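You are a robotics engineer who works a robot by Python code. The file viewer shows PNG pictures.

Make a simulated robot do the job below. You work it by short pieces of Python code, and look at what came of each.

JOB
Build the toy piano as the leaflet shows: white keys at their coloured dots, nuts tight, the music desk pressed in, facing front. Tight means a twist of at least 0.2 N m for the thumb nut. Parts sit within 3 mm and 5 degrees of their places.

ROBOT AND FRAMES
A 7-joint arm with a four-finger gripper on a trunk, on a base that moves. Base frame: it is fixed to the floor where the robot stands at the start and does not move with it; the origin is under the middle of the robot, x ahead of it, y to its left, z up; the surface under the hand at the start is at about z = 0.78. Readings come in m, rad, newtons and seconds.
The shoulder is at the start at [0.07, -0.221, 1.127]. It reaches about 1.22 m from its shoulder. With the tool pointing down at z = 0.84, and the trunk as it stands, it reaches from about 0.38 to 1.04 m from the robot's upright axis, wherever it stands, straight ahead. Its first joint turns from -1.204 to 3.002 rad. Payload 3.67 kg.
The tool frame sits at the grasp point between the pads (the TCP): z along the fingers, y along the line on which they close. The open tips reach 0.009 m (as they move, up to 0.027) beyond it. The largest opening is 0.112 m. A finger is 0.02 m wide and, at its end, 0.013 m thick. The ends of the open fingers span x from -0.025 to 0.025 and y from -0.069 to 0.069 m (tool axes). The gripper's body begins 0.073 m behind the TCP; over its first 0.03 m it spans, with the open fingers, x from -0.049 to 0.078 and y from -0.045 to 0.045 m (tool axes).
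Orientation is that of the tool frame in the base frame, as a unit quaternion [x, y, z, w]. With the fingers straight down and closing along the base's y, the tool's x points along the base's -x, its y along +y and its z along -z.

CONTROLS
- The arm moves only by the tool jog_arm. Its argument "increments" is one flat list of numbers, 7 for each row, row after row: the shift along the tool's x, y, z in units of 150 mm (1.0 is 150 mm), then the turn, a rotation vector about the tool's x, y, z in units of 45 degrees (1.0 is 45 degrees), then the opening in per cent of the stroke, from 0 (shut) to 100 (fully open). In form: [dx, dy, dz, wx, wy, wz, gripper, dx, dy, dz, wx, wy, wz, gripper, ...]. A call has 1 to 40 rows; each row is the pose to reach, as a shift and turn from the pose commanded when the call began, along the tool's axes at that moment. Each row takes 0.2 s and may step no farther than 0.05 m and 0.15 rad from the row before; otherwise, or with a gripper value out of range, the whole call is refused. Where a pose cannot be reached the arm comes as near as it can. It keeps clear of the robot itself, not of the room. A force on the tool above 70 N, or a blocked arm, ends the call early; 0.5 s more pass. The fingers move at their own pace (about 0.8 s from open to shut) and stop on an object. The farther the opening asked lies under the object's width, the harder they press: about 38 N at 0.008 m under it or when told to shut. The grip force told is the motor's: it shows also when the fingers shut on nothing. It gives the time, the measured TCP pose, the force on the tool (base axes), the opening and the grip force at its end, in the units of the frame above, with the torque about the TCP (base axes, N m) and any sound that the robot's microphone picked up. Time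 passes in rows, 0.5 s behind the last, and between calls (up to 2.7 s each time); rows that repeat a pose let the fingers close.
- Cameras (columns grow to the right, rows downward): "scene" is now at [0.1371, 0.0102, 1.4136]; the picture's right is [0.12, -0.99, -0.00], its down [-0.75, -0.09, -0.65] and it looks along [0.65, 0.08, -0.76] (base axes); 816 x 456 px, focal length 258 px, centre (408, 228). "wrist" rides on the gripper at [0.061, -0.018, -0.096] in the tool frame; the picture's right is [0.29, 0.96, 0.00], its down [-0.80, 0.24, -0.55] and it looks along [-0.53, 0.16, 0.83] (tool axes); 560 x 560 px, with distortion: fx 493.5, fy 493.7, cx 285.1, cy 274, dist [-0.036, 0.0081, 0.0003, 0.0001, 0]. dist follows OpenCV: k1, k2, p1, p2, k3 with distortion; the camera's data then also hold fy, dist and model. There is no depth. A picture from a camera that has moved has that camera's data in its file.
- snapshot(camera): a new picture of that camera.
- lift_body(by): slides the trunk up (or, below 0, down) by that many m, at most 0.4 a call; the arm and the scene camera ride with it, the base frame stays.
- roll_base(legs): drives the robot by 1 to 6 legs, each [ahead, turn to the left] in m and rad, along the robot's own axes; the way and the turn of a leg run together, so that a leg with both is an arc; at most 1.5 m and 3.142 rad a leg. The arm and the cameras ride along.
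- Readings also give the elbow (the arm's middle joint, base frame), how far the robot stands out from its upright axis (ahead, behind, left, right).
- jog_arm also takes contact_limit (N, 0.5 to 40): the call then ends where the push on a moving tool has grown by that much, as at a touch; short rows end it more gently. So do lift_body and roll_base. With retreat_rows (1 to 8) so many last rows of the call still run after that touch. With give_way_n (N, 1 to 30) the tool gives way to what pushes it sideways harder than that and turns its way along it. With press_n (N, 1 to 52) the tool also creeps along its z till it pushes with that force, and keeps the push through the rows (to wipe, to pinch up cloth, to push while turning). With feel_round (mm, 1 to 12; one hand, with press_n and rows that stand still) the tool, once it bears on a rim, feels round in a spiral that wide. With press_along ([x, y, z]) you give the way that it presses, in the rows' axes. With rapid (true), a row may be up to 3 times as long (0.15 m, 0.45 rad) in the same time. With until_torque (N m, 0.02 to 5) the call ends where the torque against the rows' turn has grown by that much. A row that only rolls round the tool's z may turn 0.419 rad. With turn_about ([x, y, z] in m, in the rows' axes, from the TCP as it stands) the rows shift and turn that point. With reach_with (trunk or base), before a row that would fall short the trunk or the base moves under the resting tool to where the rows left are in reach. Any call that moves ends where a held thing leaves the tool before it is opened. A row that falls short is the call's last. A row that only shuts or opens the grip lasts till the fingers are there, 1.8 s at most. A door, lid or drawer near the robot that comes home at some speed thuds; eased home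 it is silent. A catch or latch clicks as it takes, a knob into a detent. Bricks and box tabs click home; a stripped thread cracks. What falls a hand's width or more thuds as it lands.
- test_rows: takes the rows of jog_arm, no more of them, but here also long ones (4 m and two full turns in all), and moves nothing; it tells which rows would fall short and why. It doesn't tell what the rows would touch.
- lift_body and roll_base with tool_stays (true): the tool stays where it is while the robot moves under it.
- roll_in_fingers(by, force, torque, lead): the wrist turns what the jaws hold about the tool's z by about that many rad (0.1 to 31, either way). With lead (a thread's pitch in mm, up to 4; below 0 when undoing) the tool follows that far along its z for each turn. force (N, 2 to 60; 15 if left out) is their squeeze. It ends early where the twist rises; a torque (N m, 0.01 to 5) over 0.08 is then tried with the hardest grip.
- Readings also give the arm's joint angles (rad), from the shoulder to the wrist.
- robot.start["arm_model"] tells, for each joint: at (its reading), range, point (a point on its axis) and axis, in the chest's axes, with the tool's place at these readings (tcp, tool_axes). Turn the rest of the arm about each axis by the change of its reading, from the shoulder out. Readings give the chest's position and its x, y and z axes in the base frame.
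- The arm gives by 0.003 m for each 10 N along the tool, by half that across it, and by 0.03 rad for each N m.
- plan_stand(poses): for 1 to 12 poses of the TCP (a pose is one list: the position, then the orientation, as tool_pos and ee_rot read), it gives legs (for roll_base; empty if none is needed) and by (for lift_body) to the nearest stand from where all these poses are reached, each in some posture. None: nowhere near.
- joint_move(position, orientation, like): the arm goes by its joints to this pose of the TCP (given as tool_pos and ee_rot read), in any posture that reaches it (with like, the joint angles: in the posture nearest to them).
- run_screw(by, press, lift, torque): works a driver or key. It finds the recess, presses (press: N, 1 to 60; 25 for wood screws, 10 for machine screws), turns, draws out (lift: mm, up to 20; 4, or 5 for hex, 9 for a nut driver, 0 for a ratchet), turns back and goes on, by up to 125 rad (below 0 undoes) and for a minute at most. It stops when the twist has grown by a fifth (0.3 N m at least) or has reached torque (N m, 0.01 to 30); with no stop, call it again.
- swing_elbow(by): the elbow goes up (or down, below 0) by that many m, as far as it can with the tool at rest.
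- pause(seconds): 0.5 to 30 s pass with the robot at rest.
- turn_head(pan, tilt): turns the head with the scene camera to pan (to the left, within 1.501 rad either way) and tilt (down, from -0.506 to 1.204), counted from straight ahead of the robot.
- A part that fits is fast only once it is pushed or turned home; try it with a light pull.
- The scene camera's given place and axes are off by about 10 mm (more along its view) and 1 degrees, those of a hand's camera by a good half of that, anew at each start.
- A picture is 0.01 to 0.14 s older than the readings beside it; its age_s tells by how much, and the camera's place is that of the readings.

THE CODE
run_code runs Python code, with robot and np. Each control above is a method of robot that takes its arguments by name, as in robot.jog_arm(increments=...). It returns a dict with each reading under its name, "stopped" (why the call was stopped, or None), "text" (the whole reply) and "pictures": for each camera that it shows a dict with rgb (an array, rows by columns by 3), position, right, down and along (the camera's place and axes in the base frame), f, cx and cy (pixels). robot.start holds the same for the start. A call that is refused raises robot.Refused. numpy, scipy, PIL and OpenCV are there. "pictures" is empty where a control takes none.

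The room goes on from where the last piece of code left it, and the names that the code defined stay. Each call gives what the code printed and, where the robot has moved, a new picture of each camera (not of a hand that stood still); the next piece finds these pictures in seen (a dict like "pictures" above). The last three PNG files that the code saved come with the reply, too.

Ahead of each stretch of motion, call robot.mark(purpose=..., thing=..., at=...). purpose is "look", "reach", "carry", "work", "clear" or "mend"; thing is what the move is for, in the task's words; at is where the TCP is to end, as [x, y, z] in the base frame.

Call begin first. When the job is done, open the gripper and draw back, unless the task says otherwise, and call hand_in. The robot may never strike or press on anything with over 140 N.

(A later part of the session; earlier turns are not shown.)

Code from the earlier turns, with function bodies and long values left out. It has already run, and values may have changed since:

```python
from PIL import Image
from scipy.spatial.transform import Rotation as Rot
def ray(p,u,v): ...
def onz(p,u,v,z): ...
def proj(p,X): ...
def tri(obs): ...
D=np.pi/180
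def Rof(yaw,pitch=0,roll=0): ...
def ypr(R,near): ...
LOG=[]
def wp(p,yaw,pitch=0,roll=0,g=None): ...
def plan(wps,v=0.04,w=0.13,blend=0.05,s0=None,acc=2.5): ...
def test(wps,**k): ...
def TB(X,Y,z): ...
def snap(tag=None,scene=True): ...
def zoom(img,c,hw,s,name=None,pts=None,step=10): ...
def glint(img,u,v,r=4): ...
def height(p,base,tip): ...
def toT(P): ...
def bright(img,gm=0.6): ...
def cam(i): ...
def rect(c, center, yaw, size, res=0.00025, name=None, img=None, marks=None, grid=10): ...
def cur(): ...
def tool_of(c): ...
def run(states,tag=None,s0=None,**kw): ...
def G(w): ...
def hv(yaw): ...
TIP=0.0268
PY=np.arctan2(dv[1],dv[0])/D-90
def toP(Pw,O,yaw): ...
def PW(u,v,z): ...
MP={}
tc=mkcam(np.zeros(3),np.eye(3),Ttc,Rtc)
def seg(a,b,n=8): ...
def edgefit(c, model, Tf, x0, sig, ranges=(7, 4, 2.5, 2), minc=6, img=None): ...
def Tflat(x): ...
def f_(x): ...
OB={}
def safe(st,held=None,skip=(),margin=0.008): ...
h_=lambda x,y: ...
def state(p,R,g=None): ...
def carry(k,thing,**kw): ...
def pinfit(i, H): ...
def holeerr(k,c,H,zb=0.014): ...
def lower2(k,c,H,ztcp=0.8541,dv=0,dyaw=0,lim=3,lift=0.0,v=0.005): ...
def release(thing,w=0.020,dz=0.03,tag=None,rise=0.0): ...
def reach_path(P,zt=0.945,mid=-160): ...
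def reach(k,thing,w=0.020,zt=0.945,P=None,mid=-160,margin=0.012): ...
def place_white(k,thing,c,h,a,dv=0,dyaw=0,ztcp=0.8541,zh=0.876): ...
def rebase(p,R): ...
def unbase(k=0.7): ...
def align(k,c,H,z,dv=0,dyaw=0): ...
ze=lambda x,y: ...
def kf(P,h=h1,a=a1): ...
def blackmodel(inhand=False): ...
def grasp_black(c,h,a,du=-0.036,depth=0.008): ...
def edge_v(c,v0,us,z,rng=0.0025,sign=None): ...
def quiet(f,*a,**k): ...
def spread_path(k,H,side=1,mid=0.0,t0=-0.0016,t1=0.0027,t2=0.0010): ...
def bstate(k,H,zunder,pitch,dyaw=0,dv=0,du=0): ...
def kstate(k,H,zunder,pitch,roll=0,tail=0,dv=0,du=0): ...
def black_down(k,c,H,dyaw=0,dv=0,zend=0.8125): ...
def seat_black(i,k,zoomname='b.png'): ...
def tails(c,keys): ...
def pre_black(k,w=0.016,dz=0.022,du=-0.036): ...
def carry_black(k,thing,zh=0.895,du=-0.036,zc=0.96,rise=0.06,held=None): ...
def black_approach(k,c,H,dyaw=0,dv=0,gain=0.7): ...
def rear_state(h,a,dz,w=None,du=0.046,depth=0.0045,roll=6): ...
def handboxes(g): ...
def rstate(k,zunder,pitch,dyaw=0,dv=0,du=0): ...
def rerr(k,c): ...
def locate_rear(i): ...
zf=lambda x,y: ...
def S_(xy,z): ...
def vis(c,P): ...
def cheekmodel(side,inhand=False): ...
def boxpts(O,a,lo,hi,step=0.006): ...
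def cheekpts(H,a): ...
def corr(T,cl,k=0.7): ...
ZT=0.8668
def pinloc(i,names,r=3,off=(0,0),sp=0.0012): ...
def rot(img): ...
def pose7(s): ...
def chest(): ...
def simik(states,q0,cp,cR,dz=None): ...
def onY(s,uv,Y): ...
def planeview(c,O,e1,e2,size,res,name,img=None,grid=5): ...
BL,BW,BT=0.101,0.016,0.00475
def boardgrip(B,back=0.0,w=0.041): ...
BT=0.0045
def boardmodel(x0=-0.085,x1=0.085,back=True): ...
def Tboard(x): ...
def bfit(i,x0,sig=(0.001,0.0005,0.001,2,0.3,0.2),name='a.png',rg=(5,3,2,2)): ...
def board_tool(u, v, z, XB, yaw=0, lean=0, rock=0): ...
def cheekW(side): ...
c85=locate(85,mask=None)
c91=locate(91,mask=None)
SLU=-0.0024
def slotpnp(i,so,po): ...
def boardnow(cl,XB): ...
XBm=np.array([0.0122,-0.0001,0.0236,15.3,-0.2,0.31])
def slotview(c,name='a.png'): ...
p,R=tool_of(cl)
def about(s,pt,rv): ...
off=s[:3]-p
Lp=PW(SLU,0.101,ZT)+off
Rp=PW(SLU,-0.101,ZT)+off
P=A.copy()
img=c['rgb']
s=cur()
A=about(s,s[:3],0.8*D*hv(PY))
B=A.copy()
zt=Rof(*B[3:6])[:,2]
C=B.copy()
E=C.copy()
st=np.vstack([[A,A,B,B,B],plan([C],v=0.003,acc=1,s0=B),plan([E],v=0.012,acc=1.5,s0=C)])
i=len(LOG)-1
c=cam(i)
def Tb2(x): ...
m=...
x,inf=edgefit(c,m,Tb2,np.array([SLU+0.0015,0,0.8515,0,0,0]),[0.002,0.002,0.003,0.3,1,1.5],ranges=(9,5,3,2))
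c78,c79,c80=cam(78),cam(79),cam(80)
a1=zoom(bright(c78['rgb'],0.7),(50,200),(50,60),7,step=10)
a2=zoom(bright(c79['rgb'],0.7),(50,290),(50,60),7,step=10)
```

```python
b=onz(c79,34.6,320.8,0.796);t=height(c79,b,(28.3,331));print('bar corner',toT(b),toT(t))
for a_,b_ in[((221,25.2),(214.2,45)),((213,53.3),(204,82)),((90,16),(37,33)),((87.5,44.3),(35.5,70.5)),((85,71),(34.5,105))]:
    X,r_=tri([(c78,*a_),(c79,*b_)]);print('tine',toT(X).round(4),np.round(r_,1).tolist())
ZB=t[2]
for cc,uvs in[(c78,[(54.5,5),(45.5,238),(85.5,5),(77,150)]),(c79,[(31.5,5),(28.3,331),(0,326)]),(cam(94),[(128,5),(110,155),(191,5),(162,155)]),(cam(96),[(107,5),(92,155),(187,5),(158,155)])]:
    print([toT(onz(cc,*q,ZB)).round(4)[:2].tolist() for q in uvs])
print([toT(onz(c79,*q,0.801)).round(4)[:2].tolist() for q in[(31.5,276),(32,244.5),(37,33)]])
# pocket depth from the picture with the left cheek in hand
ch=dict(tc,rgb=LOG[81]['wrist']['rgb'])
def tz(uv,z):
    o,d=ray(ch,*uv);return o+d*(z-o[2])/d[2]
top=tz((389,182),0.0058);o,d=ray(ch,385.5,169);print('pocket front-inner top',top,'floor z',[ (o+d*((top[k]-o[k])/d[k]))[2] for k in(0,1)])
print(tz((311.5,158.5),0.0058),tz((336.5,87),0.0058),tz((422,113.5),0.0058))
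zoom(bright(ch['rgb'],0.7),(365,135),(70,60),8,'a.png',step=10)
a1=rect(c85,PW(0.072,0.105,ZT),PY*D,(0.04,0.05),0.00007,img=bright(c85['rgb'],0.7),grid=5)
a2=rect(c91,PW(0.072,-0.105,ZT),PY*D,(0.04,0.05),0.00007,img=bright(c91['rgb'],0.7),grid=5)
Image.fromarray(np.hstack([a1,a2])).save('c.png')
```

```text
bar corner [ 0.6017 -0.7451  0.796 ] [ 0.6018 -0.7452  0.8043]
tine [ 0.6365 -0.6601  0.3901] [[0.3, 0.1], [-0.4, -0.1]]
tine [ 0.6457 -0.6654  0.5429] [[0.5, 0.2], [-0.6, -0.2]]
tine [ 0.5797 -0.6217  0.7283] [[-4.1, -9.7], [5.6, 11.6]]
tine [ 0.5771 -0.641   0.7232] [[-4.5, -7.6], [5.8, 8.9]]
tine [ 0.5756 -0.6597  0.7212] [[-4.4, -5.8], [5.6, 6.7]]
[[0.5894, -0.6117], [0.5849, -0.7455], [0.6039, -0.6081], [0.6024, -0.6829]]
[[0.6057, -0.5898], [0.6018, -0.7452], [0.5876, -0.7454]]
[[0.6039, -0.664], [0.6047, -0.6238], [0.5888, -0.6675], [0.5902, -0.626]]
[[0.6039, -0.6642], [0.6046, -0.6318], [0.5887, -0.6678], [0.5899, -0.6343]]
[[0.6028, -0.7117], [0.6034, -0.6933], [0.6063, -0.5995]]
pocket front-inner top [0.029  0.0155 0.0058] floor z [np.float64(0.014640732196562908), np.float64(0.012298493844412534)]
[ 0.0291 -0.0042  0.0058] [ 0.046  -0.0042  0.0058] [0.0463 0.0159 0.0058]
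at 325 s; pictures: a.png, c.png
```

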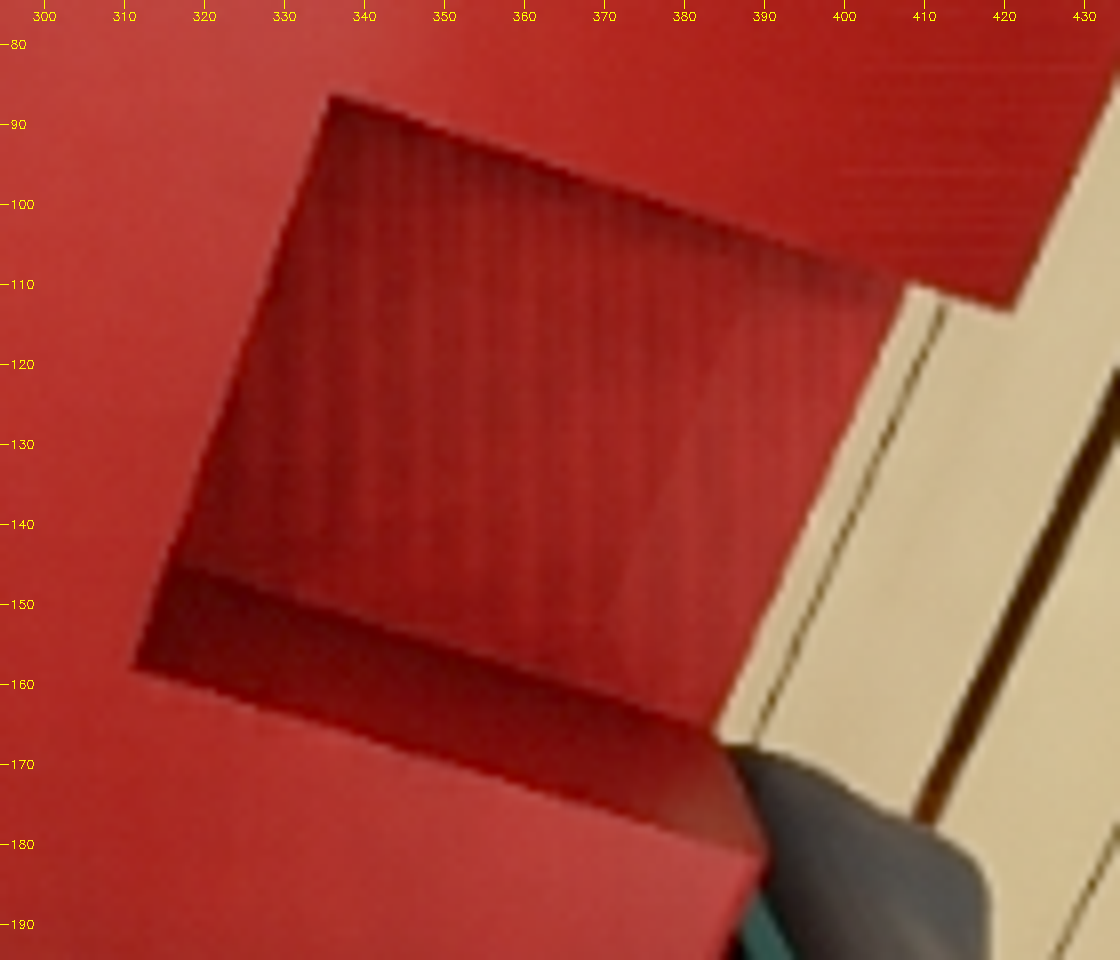

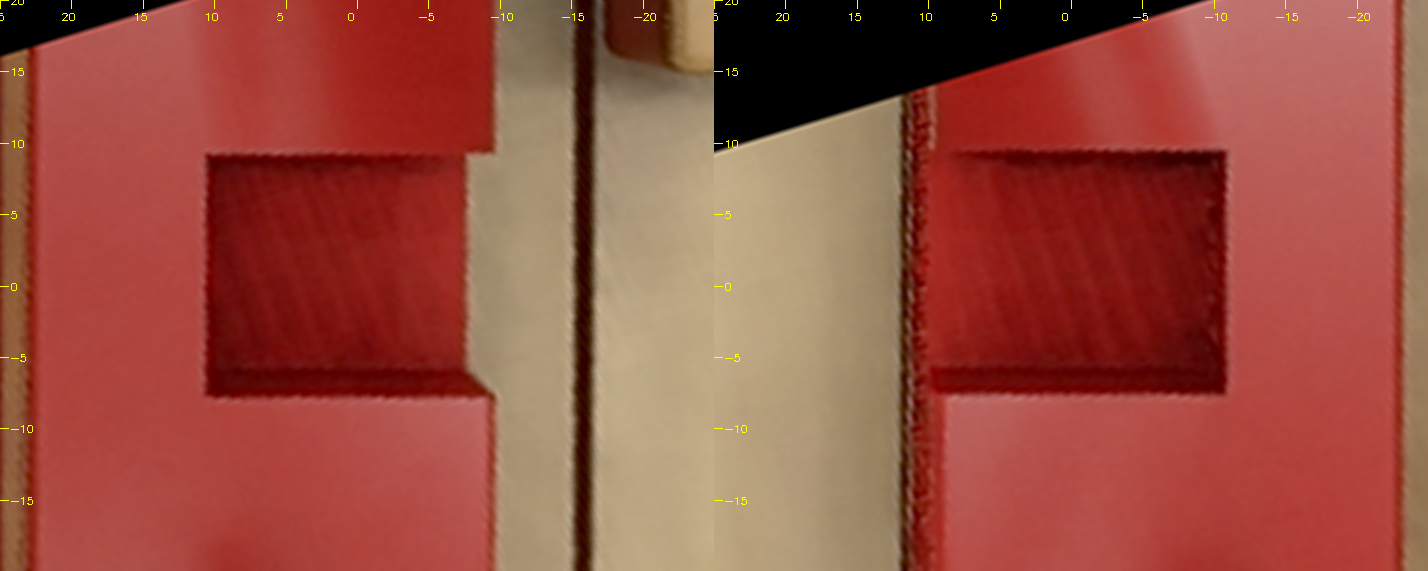

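```python
OB['board']=boxpts(PW(SLU,0,ZT),PY,(-0.005,-0.101,-0.03),(0.005,0.101,0))
CB=np.r_[TB(0.5972,-0.630,0.806),109.56]
P=wp(CB[:3]+0.015*hv(CB[3])+[0,0,0.027+0.035],CB[3]-360,0,0,G(0.030))
s=cur();A=s.copy();A[:3]=PW(-0.04,-0.03,0.945);A[5]=-58*D
B=P.copy();B[2]=0.945;B[:2]+=0.06*hv(CB[3])[:2];B[5]=-5*D
wps=[A,B,P];st=plan(wps,v=0.04,w=0.12,blend=[0.04,0.07]);safe(st);t=test(wps,v=0.04,w=0.12,blend=[0.04,0.07])
assert 'every row' in t['text']
robot.mark(purpose="reach",thing="chime bar",at=list(CB[:3]+0.015*hv(CB[3])+[0,0,0.024]))
r=run(st);snap('chime_pre');i=len(LOG)-1
c=cam(i)
zoom(bright(c['rgb'],0.6),(280,280),280,2.4,'a.png',step=20)
zoom(LOG[i]['scene']['rgb'],(445,262),(55,48),11,'b.png',step=10);
```

```text
clearance {'studs': 0.075, 'cheekLp': 0.056, 'cheekRp': 0.039, 'chime': 0.033, 'board': 0.028}
15 every row is in reach
t=328.8 pos=[ 0.7802 -0.3583  0.8695] ypr=[-250.21   -0.25   -0.04] meas-cmd=[1.9 1.7 1.5][ 0.23 -0.25 -0.04] F=[-0.2, -0.1, -0.1] M=[0.02, -0.02, 0.0] w=0.0298 gf=0.0 q=[2.04, 1.801, 0.719, 1.937, 1.306, 1.25, 1.969] elb=[0.4136, -0.6227, 1.2611] chz=1.3283 stop=None
snap 104 chime_pre
at 329 s; pictures: scene, wrist, a.png, b.png
```

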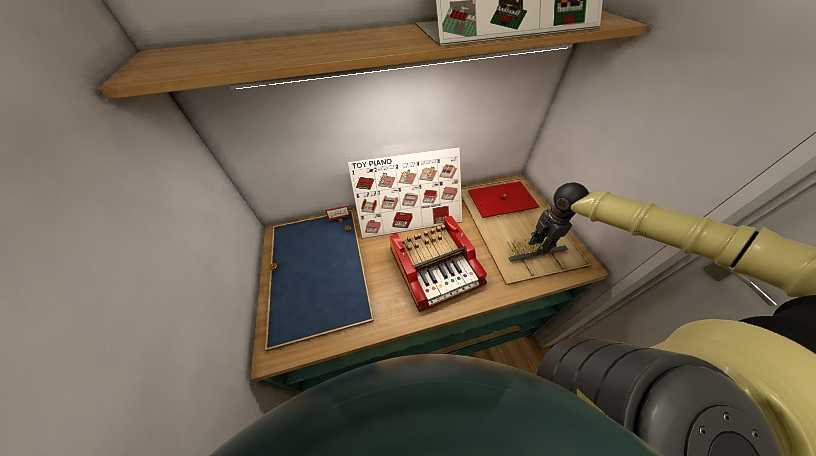

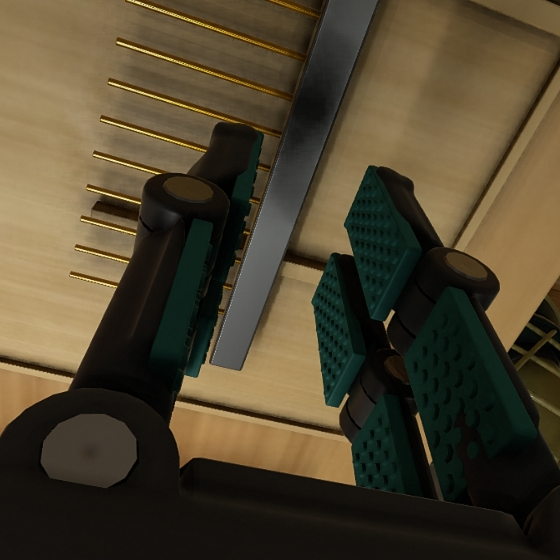

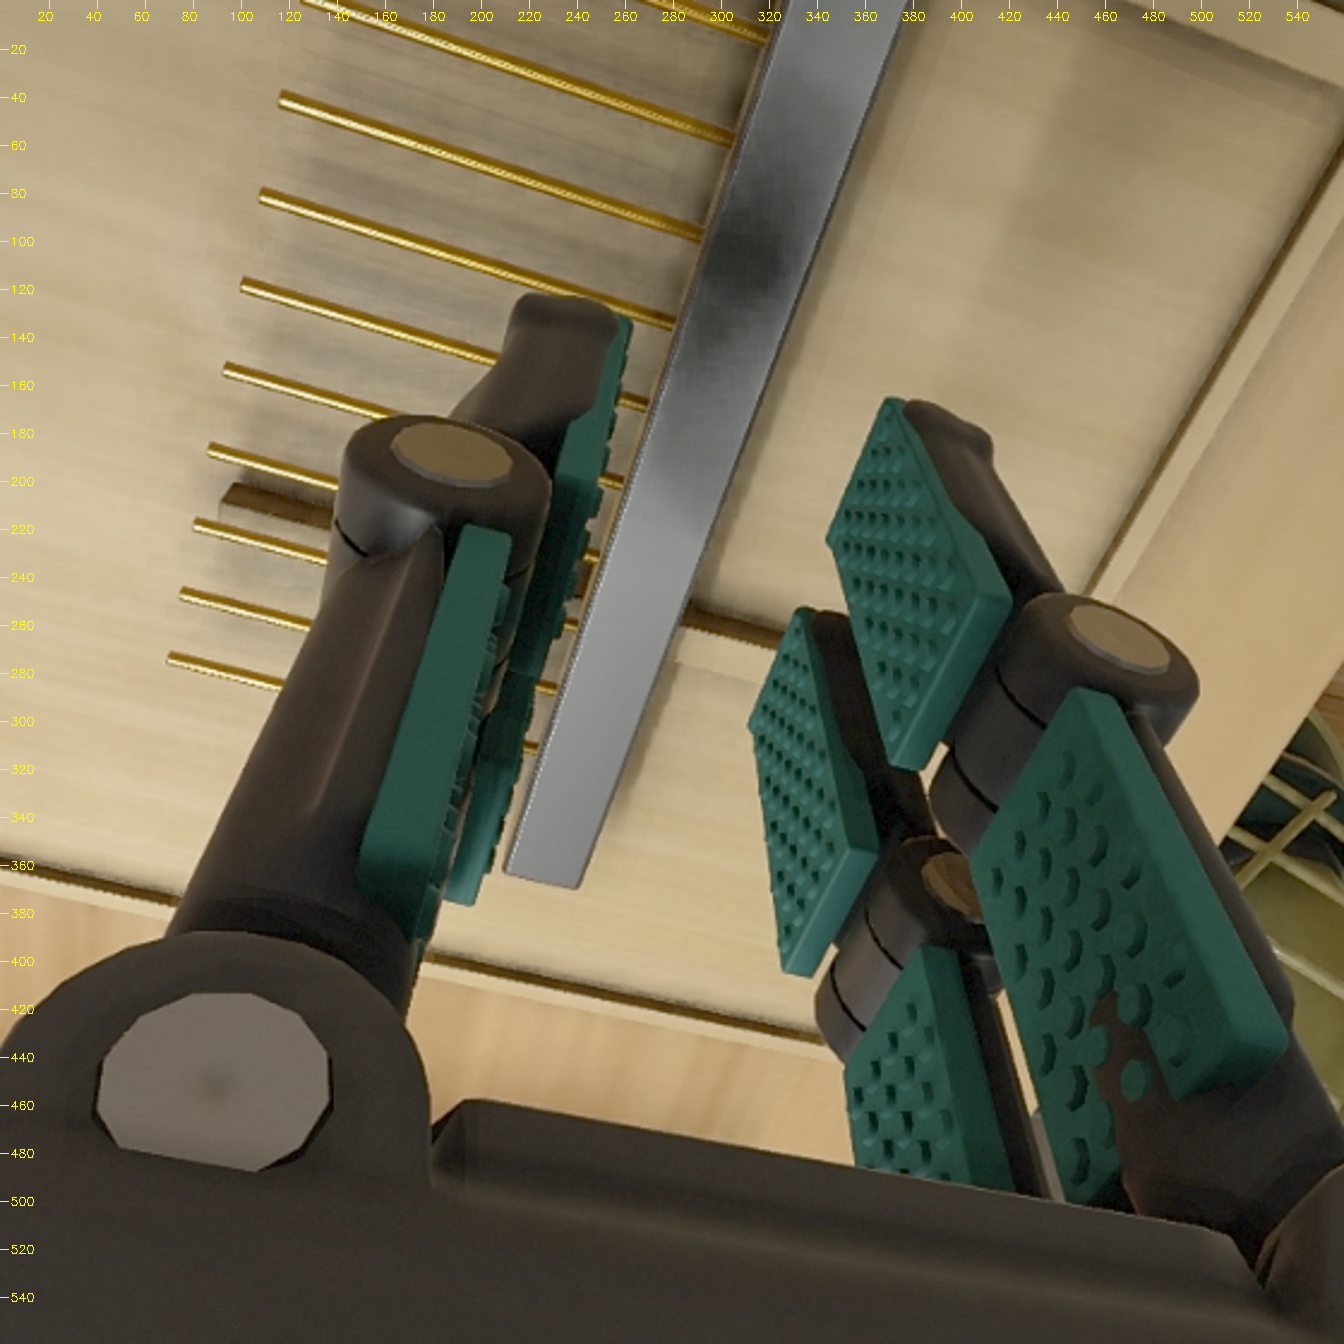

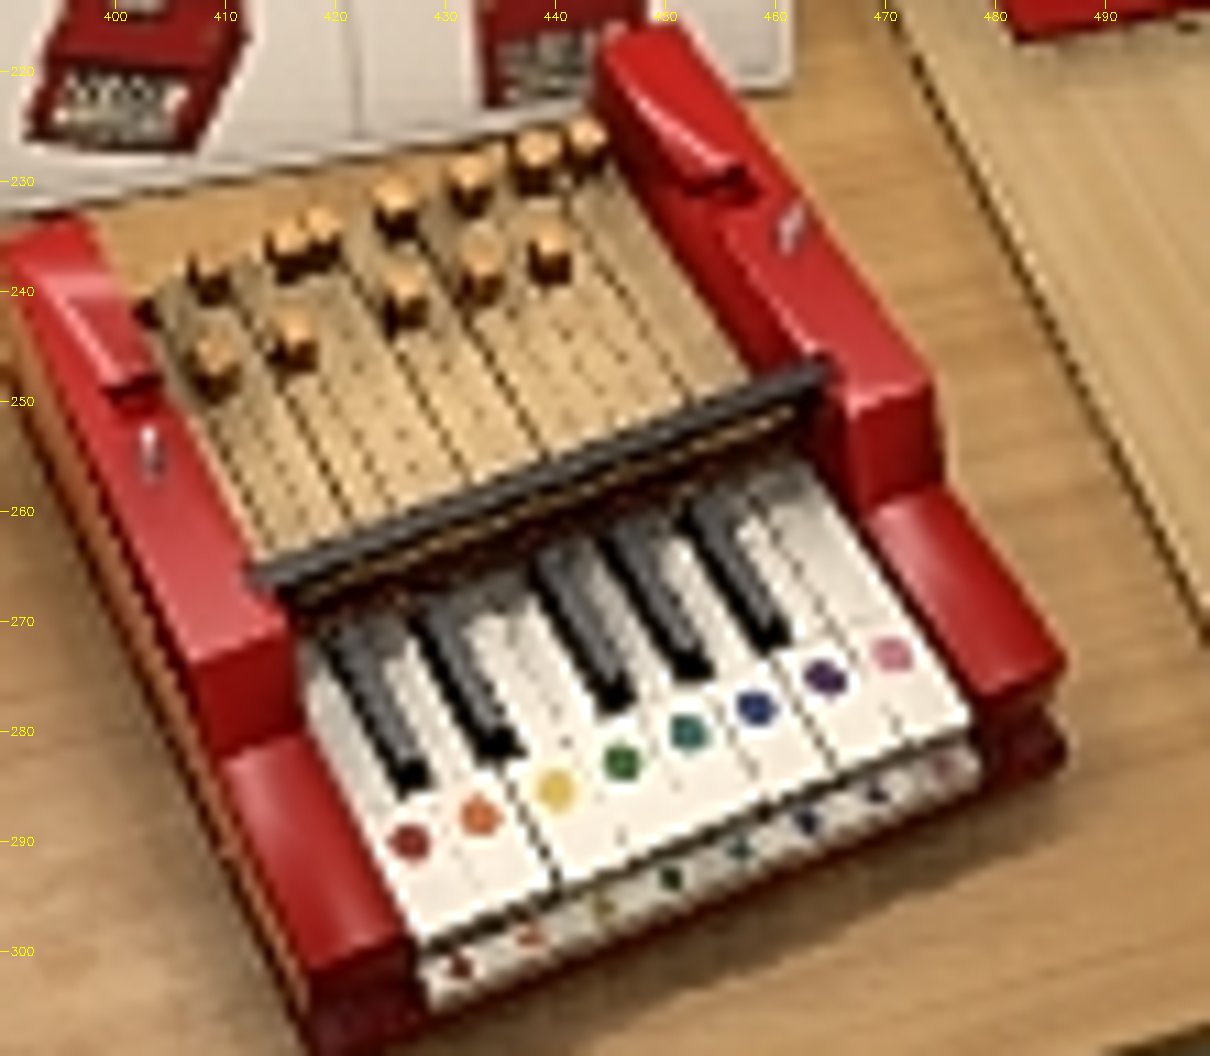

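```python
PV=[MP['pin'+k][1] for k in['C','C#','D','D#','E','F','F#','G','G#','A','A#','B','C2']]
tips={0:(69.5,273.3),1:(75,246.3),2:(80.2,217.5),3:(86.5,186.5),4:(93,153),5:(100.3,117.5),6:(108,80.2),7:(116.3,39.8)}
c=cam(104)
for z in(0.799,0.801,0.803):
    W=np.array([toP(onz(c,*q,z),CB[:3]*[1,1,0],CB[3]) for q in tips.values()])
    print(z,np.round(W[:,0]*1000,1),np.round(W[:,1]*1000,1))
print(np.round(np.array(PV)*1000,1))
for z in(0.805,0.806): print(z,[np.round(toP(onz(c,*q,z),CB[:3]*[1,1,0],CB[3])*1000,1)[:2].tolist() for q in[(209.5,363.7),(240.3,370),(325.5,5),(375.5,5)]])
W=np.array([toP(onz(c79,*q,0.801),CB[:3]*[1,1,0],CB[3]) for q in[(31.5,276),(32,244.5),(37,33),(35.5,70.5),(214.2,45),(204,82)]]);print(np.round(W*1000,1))
print(np.round(toP(onz(c79,28.3,331,0.8055),CB[:3]*[1,1,0],CB[3])*1000,1))
zoom(bright(c['rgb'],0.6),(230,340),(40,40),12,'a.png',step=10);zoom(bright(c['rgb'],0.6),(335,45),(50,45),11,'b.png',step=10);
```

```text
0.799 [87.8 73.6 59.5 45.4 31.2 17.3  3.8 -9.7] [-76.4 -75.2 -74.2 -73.  -72.  -70.8 -69.7 -68.7]
0.801 [ 86.3  72.2  58.3  44.3  30.3  16.6   3.2 -10.2] [-75.8 -74.6 -73.6 -72.5 -71.4 -70.3 -69.2 -68.2]
0.803 [ 84.7  70.8  57.   43.2  29.4  15.8   2.6 -10.6] [-75.2 -74.  -73.1 -71.9 -70.9 -69.8 -68.7 -67.7]
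[ 87.   72.8  58.8  44.7  30.6  16.8   3.4 -10.1 -23.5 -36.9 -50.4 -63.8 -82.2]
0.805 [[115.4, -8.5], [115.0, 6.2], [-39.8, -7.8], [-44.4, 6.7]]
0.806 [[114.4, -8.6], [114.1, 6.0], [-39.8, -7.9], [-44.4, 6.5]]
[[-81.6  -7.7 801. ]
 [-63.1  -7.8 801. ]
 [ 30.7  -8.3 801. ]
 [ 17.   -8.1 801. ]
 [ 44.4 -72.1 801. ]
 [ 30.3 -71.1 801. ]]
[-113.8   -8.   805.5]
at 329 s; pictures: a.png, b.png
```

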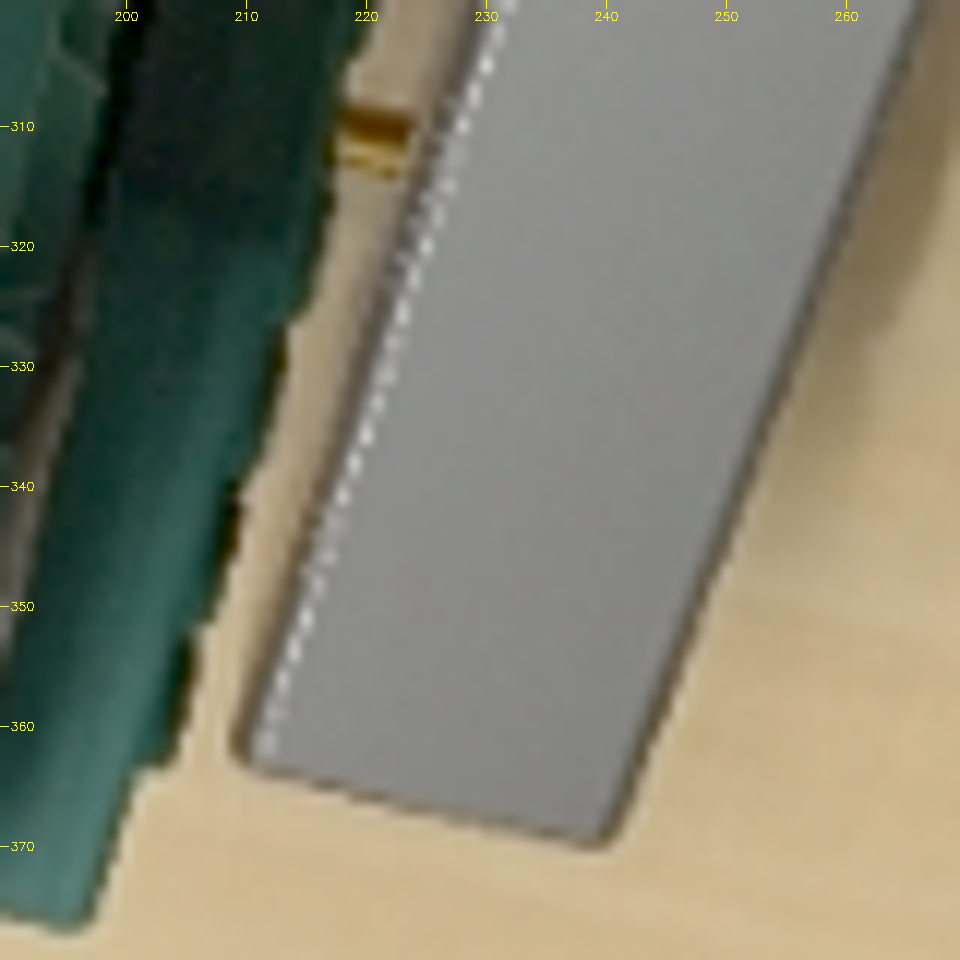

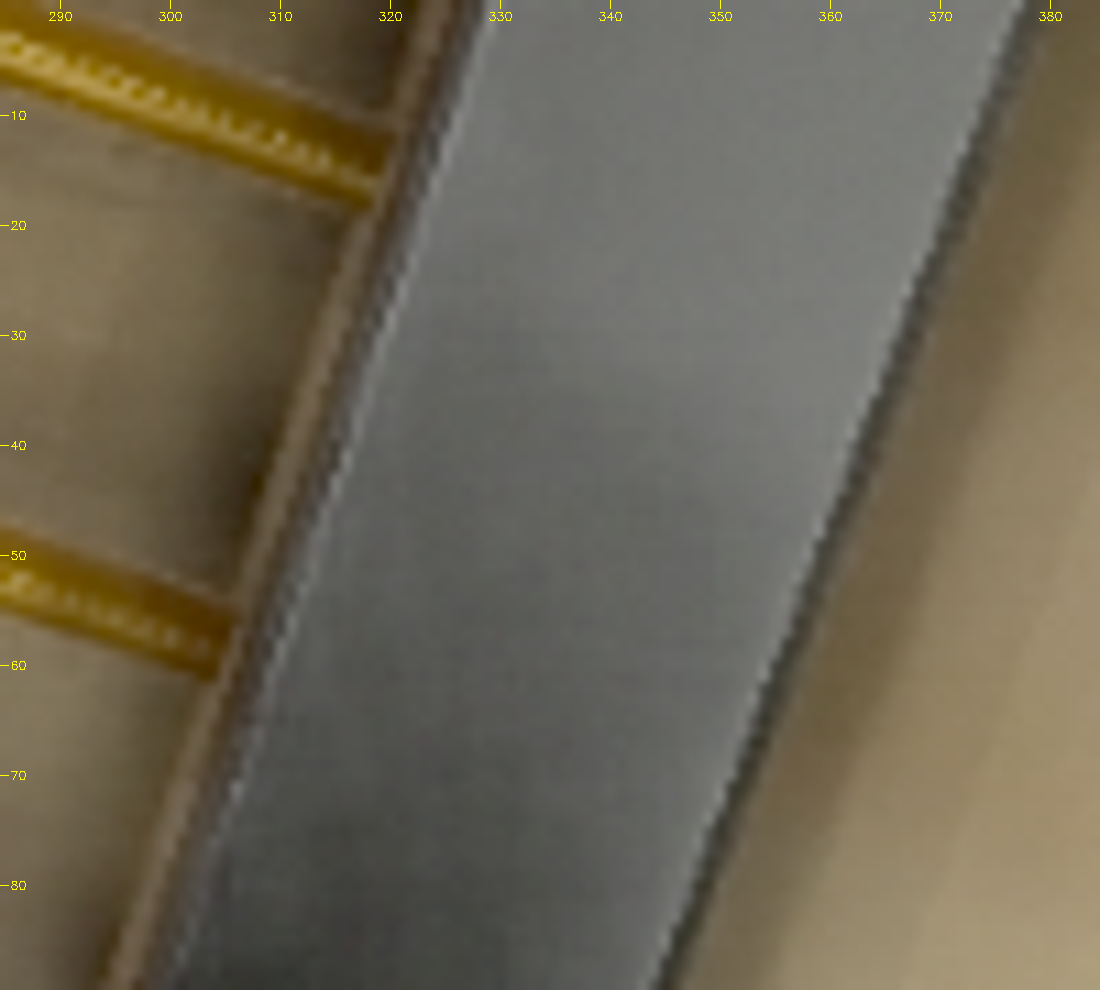

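```python
CLh,CWh=0.1147,0.0074
def chimemodel(idx=range(8),x0=-0.035,x1=0.11,ys=(-0.03,-0.066),root=(5,6,7,8)):
    m=seg((x0,CWh,-0.0003),(x1,CWh,-0.0003),16)+seg((CLh,-0.006,-0.0003),(CLh,0.006,-0.0003),6)
    for k in idx:
        for sg in(1,-1): m+=seg((PV[k]+sg*0.00115,-0.060,-0.005),(PV[k]+sg*0.00115,-0.066,-0.005),2)
    for k in root:
        for sg in(1,-1): m+=seg((PV[k]+sg*0.00115,-0.010,-0.005),(PV[k]+sg*0.00115,-0.05,-0.005),4)
    for k in idx: m+=seg((PV[k]-0.0004,-0.0750+k*0.0011,-0.005),(PV[k]+0.0004,-0.0750+k*0.0011,-0.005),2)
    return m
x,inf=edgefit(c,chimemodel(root=(6,7,8)),Tflat,np.r_[CB[:2],0.805,CB[3]]+np.r_[-0.001*hv(CB[3]+90),0],[0.002,0.002,0.001,0.5],ranges=(3,2.5,2,2))
print(toT(x[:3]),x[3],{q:inf[q] for q in('n','N','med','bad','sd')});print(np.round(inf['rr'],1))
zoom(bright(c['rgb'],0.6),(230,190),(170,190),3.2,'a.png',pts=inf['uv'],step=20);
```

```text
[ 0.5981 -0.6292  0.8047] 109.12381113179232 {'n': 90, 'N': 94, 'med': 0.369771146298022, 'bad': 19, 'sd': array([0.0001, 0.0001, 0.0001, 0.0463])}
[-0.3 -0.1 -0.2 -0.  -0.1  0.1  0.2  0.2  0.3  0.1  0.2  0.2  0.1  0.1  1.8  1.8 -1.  -1.1 -1.2 -1.2 -1.1 -1.  -1.5 -1.5 -0.4 -0.3 -0.3 -0.4 -0.2 -0.3  0.
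 -0.1  0.  -0.  -0.5 -0.5  0.   0.  -0.7 -0.7  0.2  0.1 -0.9 -0.9  0.2  0.  -1.1 -1.1  0.3 -0.   0.6 -1.4 -0.9 -0.8  0.2  0.1  0.2  0.3  0.4 -1.  -1.  -1.
  0.3  0.4  0.3  0.4  0.3 -1.3 -1.1 -1.4  0.5  0.6  0.3  0.5  1.1  0.1  0.7  0.1  0.4 -0.6  0.  -0.9 -0.4  0.2 -0.8  0.2 -1.2 -0.3 -1.7 -0.7]
at 329 s; pictures: a.png
```

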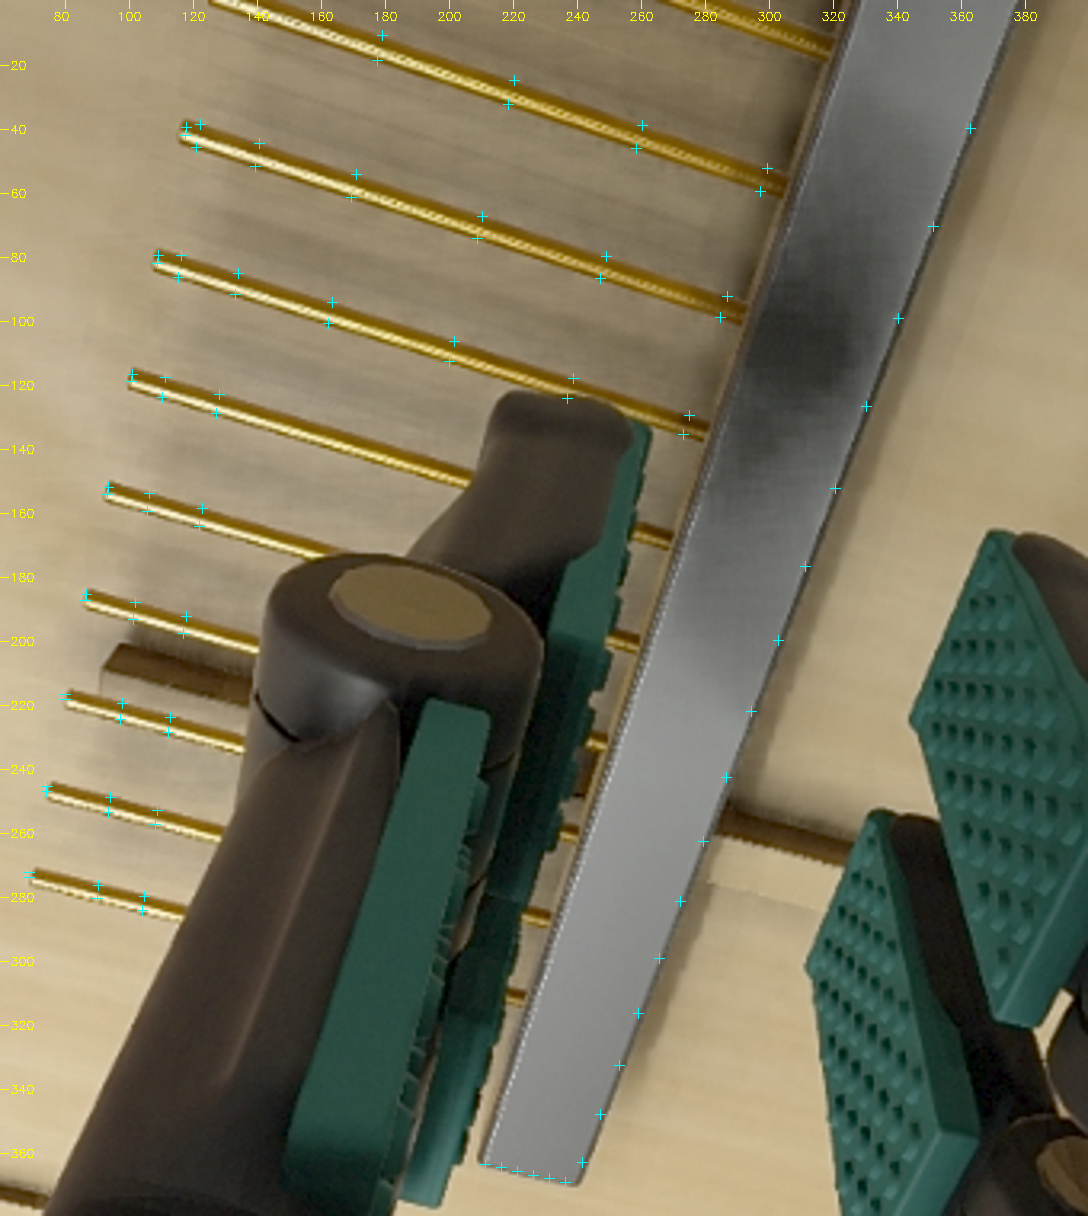

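```python
CB=np.r_[x[:3],109.3]
T=wp(CB[:3]+0.015*hv(CB[3])+[0,0,-0.0035+TIP],CB[3]-360,0,0,G(0.021))
P=corr(T,c,0.6);P[6]=G(0.021)
M=P.copy();M[2]+=0.008
r=run(plan([M],v=0.02,acc=1.5));r=run(plan([P],v=0.003,acc=1.0),contact_limit=2.5);snap('chime_at');i=len(LOG)-1
c2=cam(i)
x,inf=edgefit(c2,chimemodel(idx=range(1,7),x0=-0.02,root=(7,8)),Tflat,CB,[0.002,0.002,0.001,0.5],ranges=(4,2.5,2,2))
p,R=tool_of(c2);print(toT(x[:3]),x[3],{q:inf[q] for q in('n','N','med','bad')},'centre in tool',(x[:3]-p)@R,(CB[:3]-p)@R,ypr(R,cur()[3])/D)
zoom(bright(c2['rgb'],0.6),(240,235),(200,235),2.8,'a.png',pts=inf['uv'],step=20);
```

```text
delta [  0.1  -1.5 -40.7] [-0.4   0.17 -0.02]
t=330.6 pos=[ 0.7805 -0.3617  0.8341] ypr=[-250.62   -0.16    0.03] meas-cmd=[ 2.1 -0.2 -1.2][ 0.22 -0.33  0.05] F=[0.6, 0.7, -0.2] M=[0.01, 0.01, 0.0] w=0.0209 gf=0.0 q=[2.033, 1.759, 0.634, 1.876, 1.321, 1.145, 1.963] elb=[0.4297, -0.6176, 1.269] chz=1.3288 stop=None
t=331.8 pos=[ 0.7802 -0.3625  0.8286] ypr=[-250.62   -0.25   -0.04] meas-cmd=[ 1.8 -1.   1.3][ 0.22 -0.42 -0.02] F=[-0.8, -0.7, 2.4] M=[0.07, -0.05, 0.02] w=0.0209 gf=0.1 q=[2.03, 1.752, 0.625, 1.878, 1.312, 1.134, 1.976] elb=[0.4335, -0.6179, 1.2675] chz=1.3282 stop=None
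snap 105 chime_at
[ 0.5976 -0.6291  0.803 ] 109.24293471519354 {'n': 64, 'N': 74, 'med': 0.7025705868251896, 'bad': 22} centre in tool [0.0119 0.0004 0.0258] [ 0.0119 -0.0001  0.0241] [-250.5055   -0.2854    0.0244]
at 332 s; pictures: scene, wrist, a.png
```

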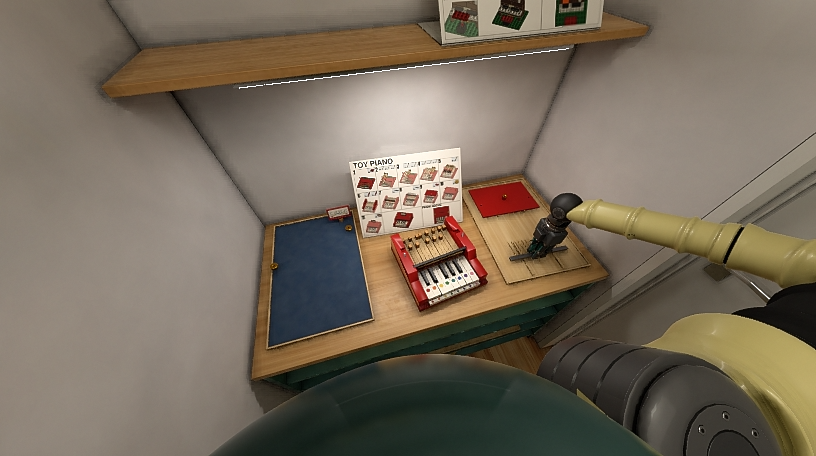

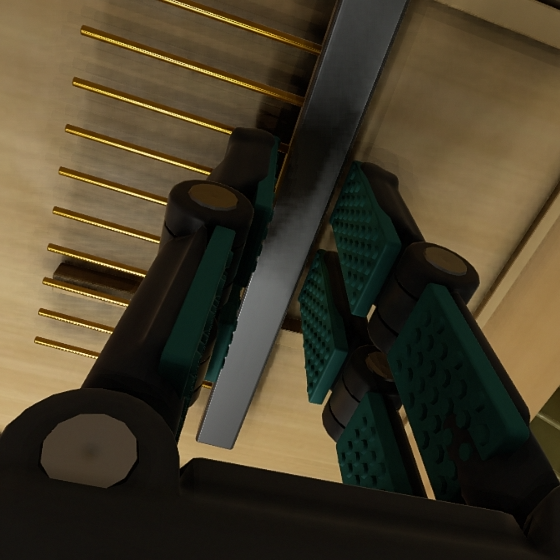

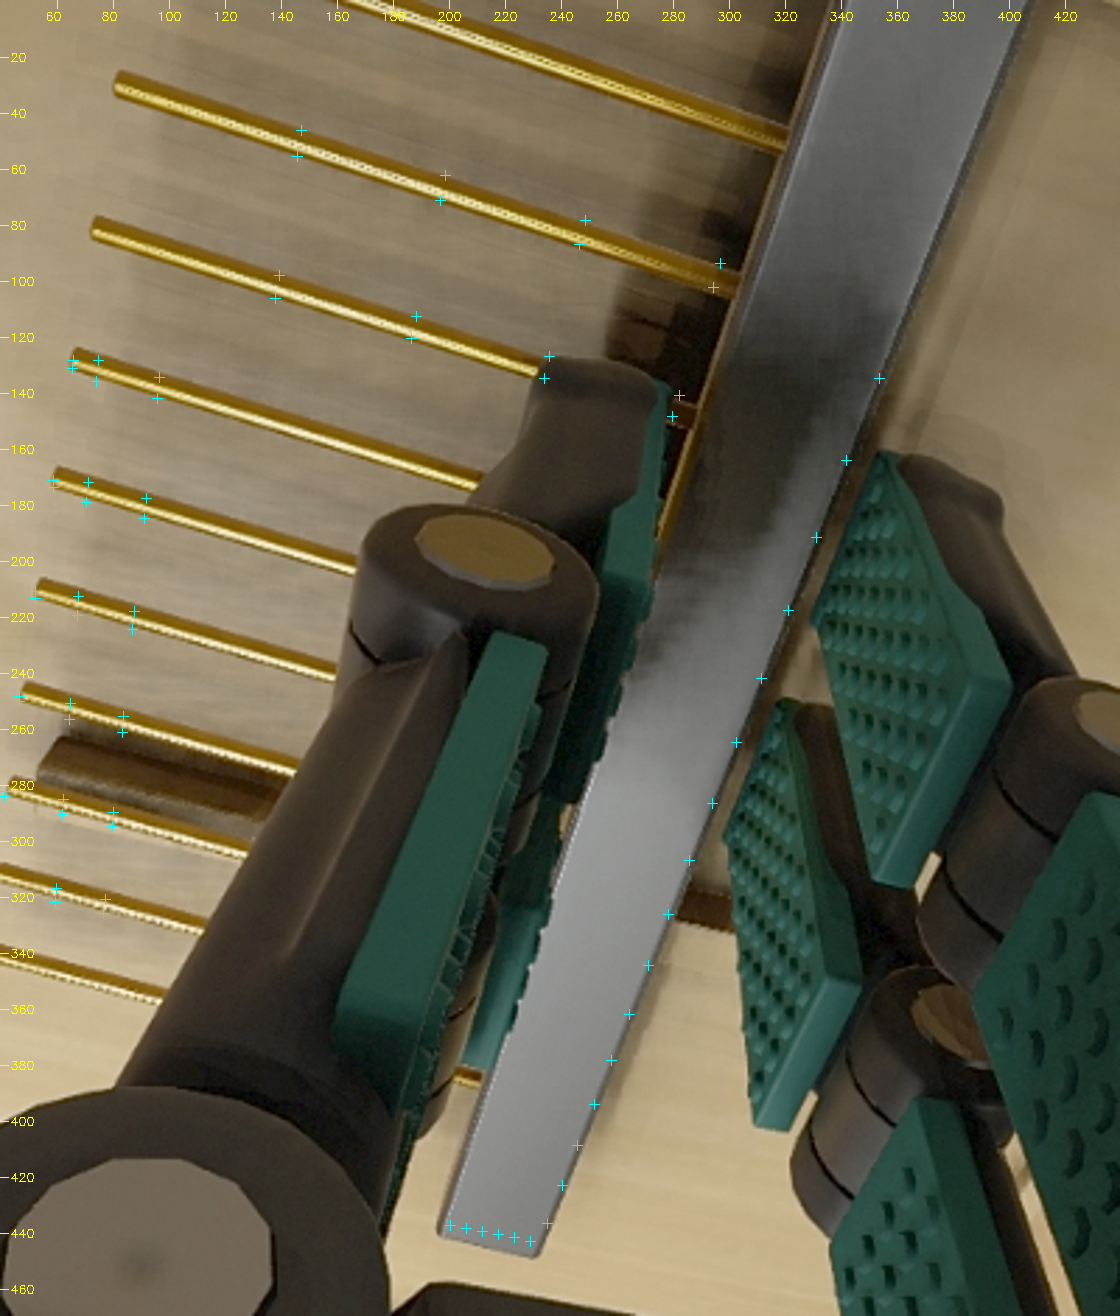

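```python
def Tch(x): # centre of the bar's top in the tool frame; tilt about its length, about the closing axis, about tool z
    return Rot.from_euler('zyx',[x[5]*D,x[4]*D,0]).as_matrix()@Rot.from_euler('x',x[3]*D).as_matrix()@np.diag([-1.,1,-1]),x[:3]
def cfit(i,x0,sig=(0.001,0.0005,0.001,2,0.3,0.3),name='a.png',rg=(6,4,2.5,2),x_0=-0.03):
    ch=dict(tc,rgb=LOG[i]['wrist']['rgb'])
    x,inf=edgefit(ch,chimemodel(idx=range(0,9),x0=x_0,root=(8,9)),Tch,np.array(x0,float),sig,ranges=rg)
    print('in hand',x.round(4),{q:inf[q] for q in('n','N','med','bad','sd')})
    if name: zoom(bright(ch['rgb'],0.6),(230,235),(210,235),2.8,name,pts=inf['uv'],step=20)
    return x
XC=cfit(105,[0.012,0,0.023,-2,0.2,0],name='b.png')
s=cur();s[2]+=0.0007;g=s.copy();g[6]=0
r=run([s,g,g]);snap('chime_grip')
XC=cfit(len(LOG)-1,[XC[0],0,0.023,0,0.2,0])
```

```text
in hand [ 0.0125 -0.0008  0.0215 -4.5908  0.3003  0.0412] {'n': 89, 'N': 92, 'med': 0.3671802327721524, 'bad': 14, 'sd': array([0.0001, 0.    , 0.0002, 0.112 , 0.0701, 0.0418])}
t=332.7 pos=[ 0.7793 -0.3623  0.8301] ypr=[-250.62   -0.25   -0.04] meas-cmd=[ 0.9 -0.8  2.1][ 0.22 -0.42 -0.02] F=[-0.1, -0.1, 1.0] M=[-0.1, -0.02, -0.06] w=0.0162 gf=37.8 q=[2.032, 1.752, 0.621, 1.873, 1.318, 1.131, 1.97] elb=[0.4335, -0.6179, 1.2675] chz=1.3276 stop=None
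   > mean force: [-0.4, -0.31, 0.59]
snap 106 chime_grip
in hand [ 0.0118 -0.0005  0.0244  0.4085 -0.18    0.1518] {'n': 74, 'N': 92, 'med': 0.14644501253886033, 'bad': 14, 'sd': array([0.    , 0.    , 0.0002, 0.1084, 0.0695, 0.0356])}
at 333 s; pictures: scene, wrist, b.png, a.png
```

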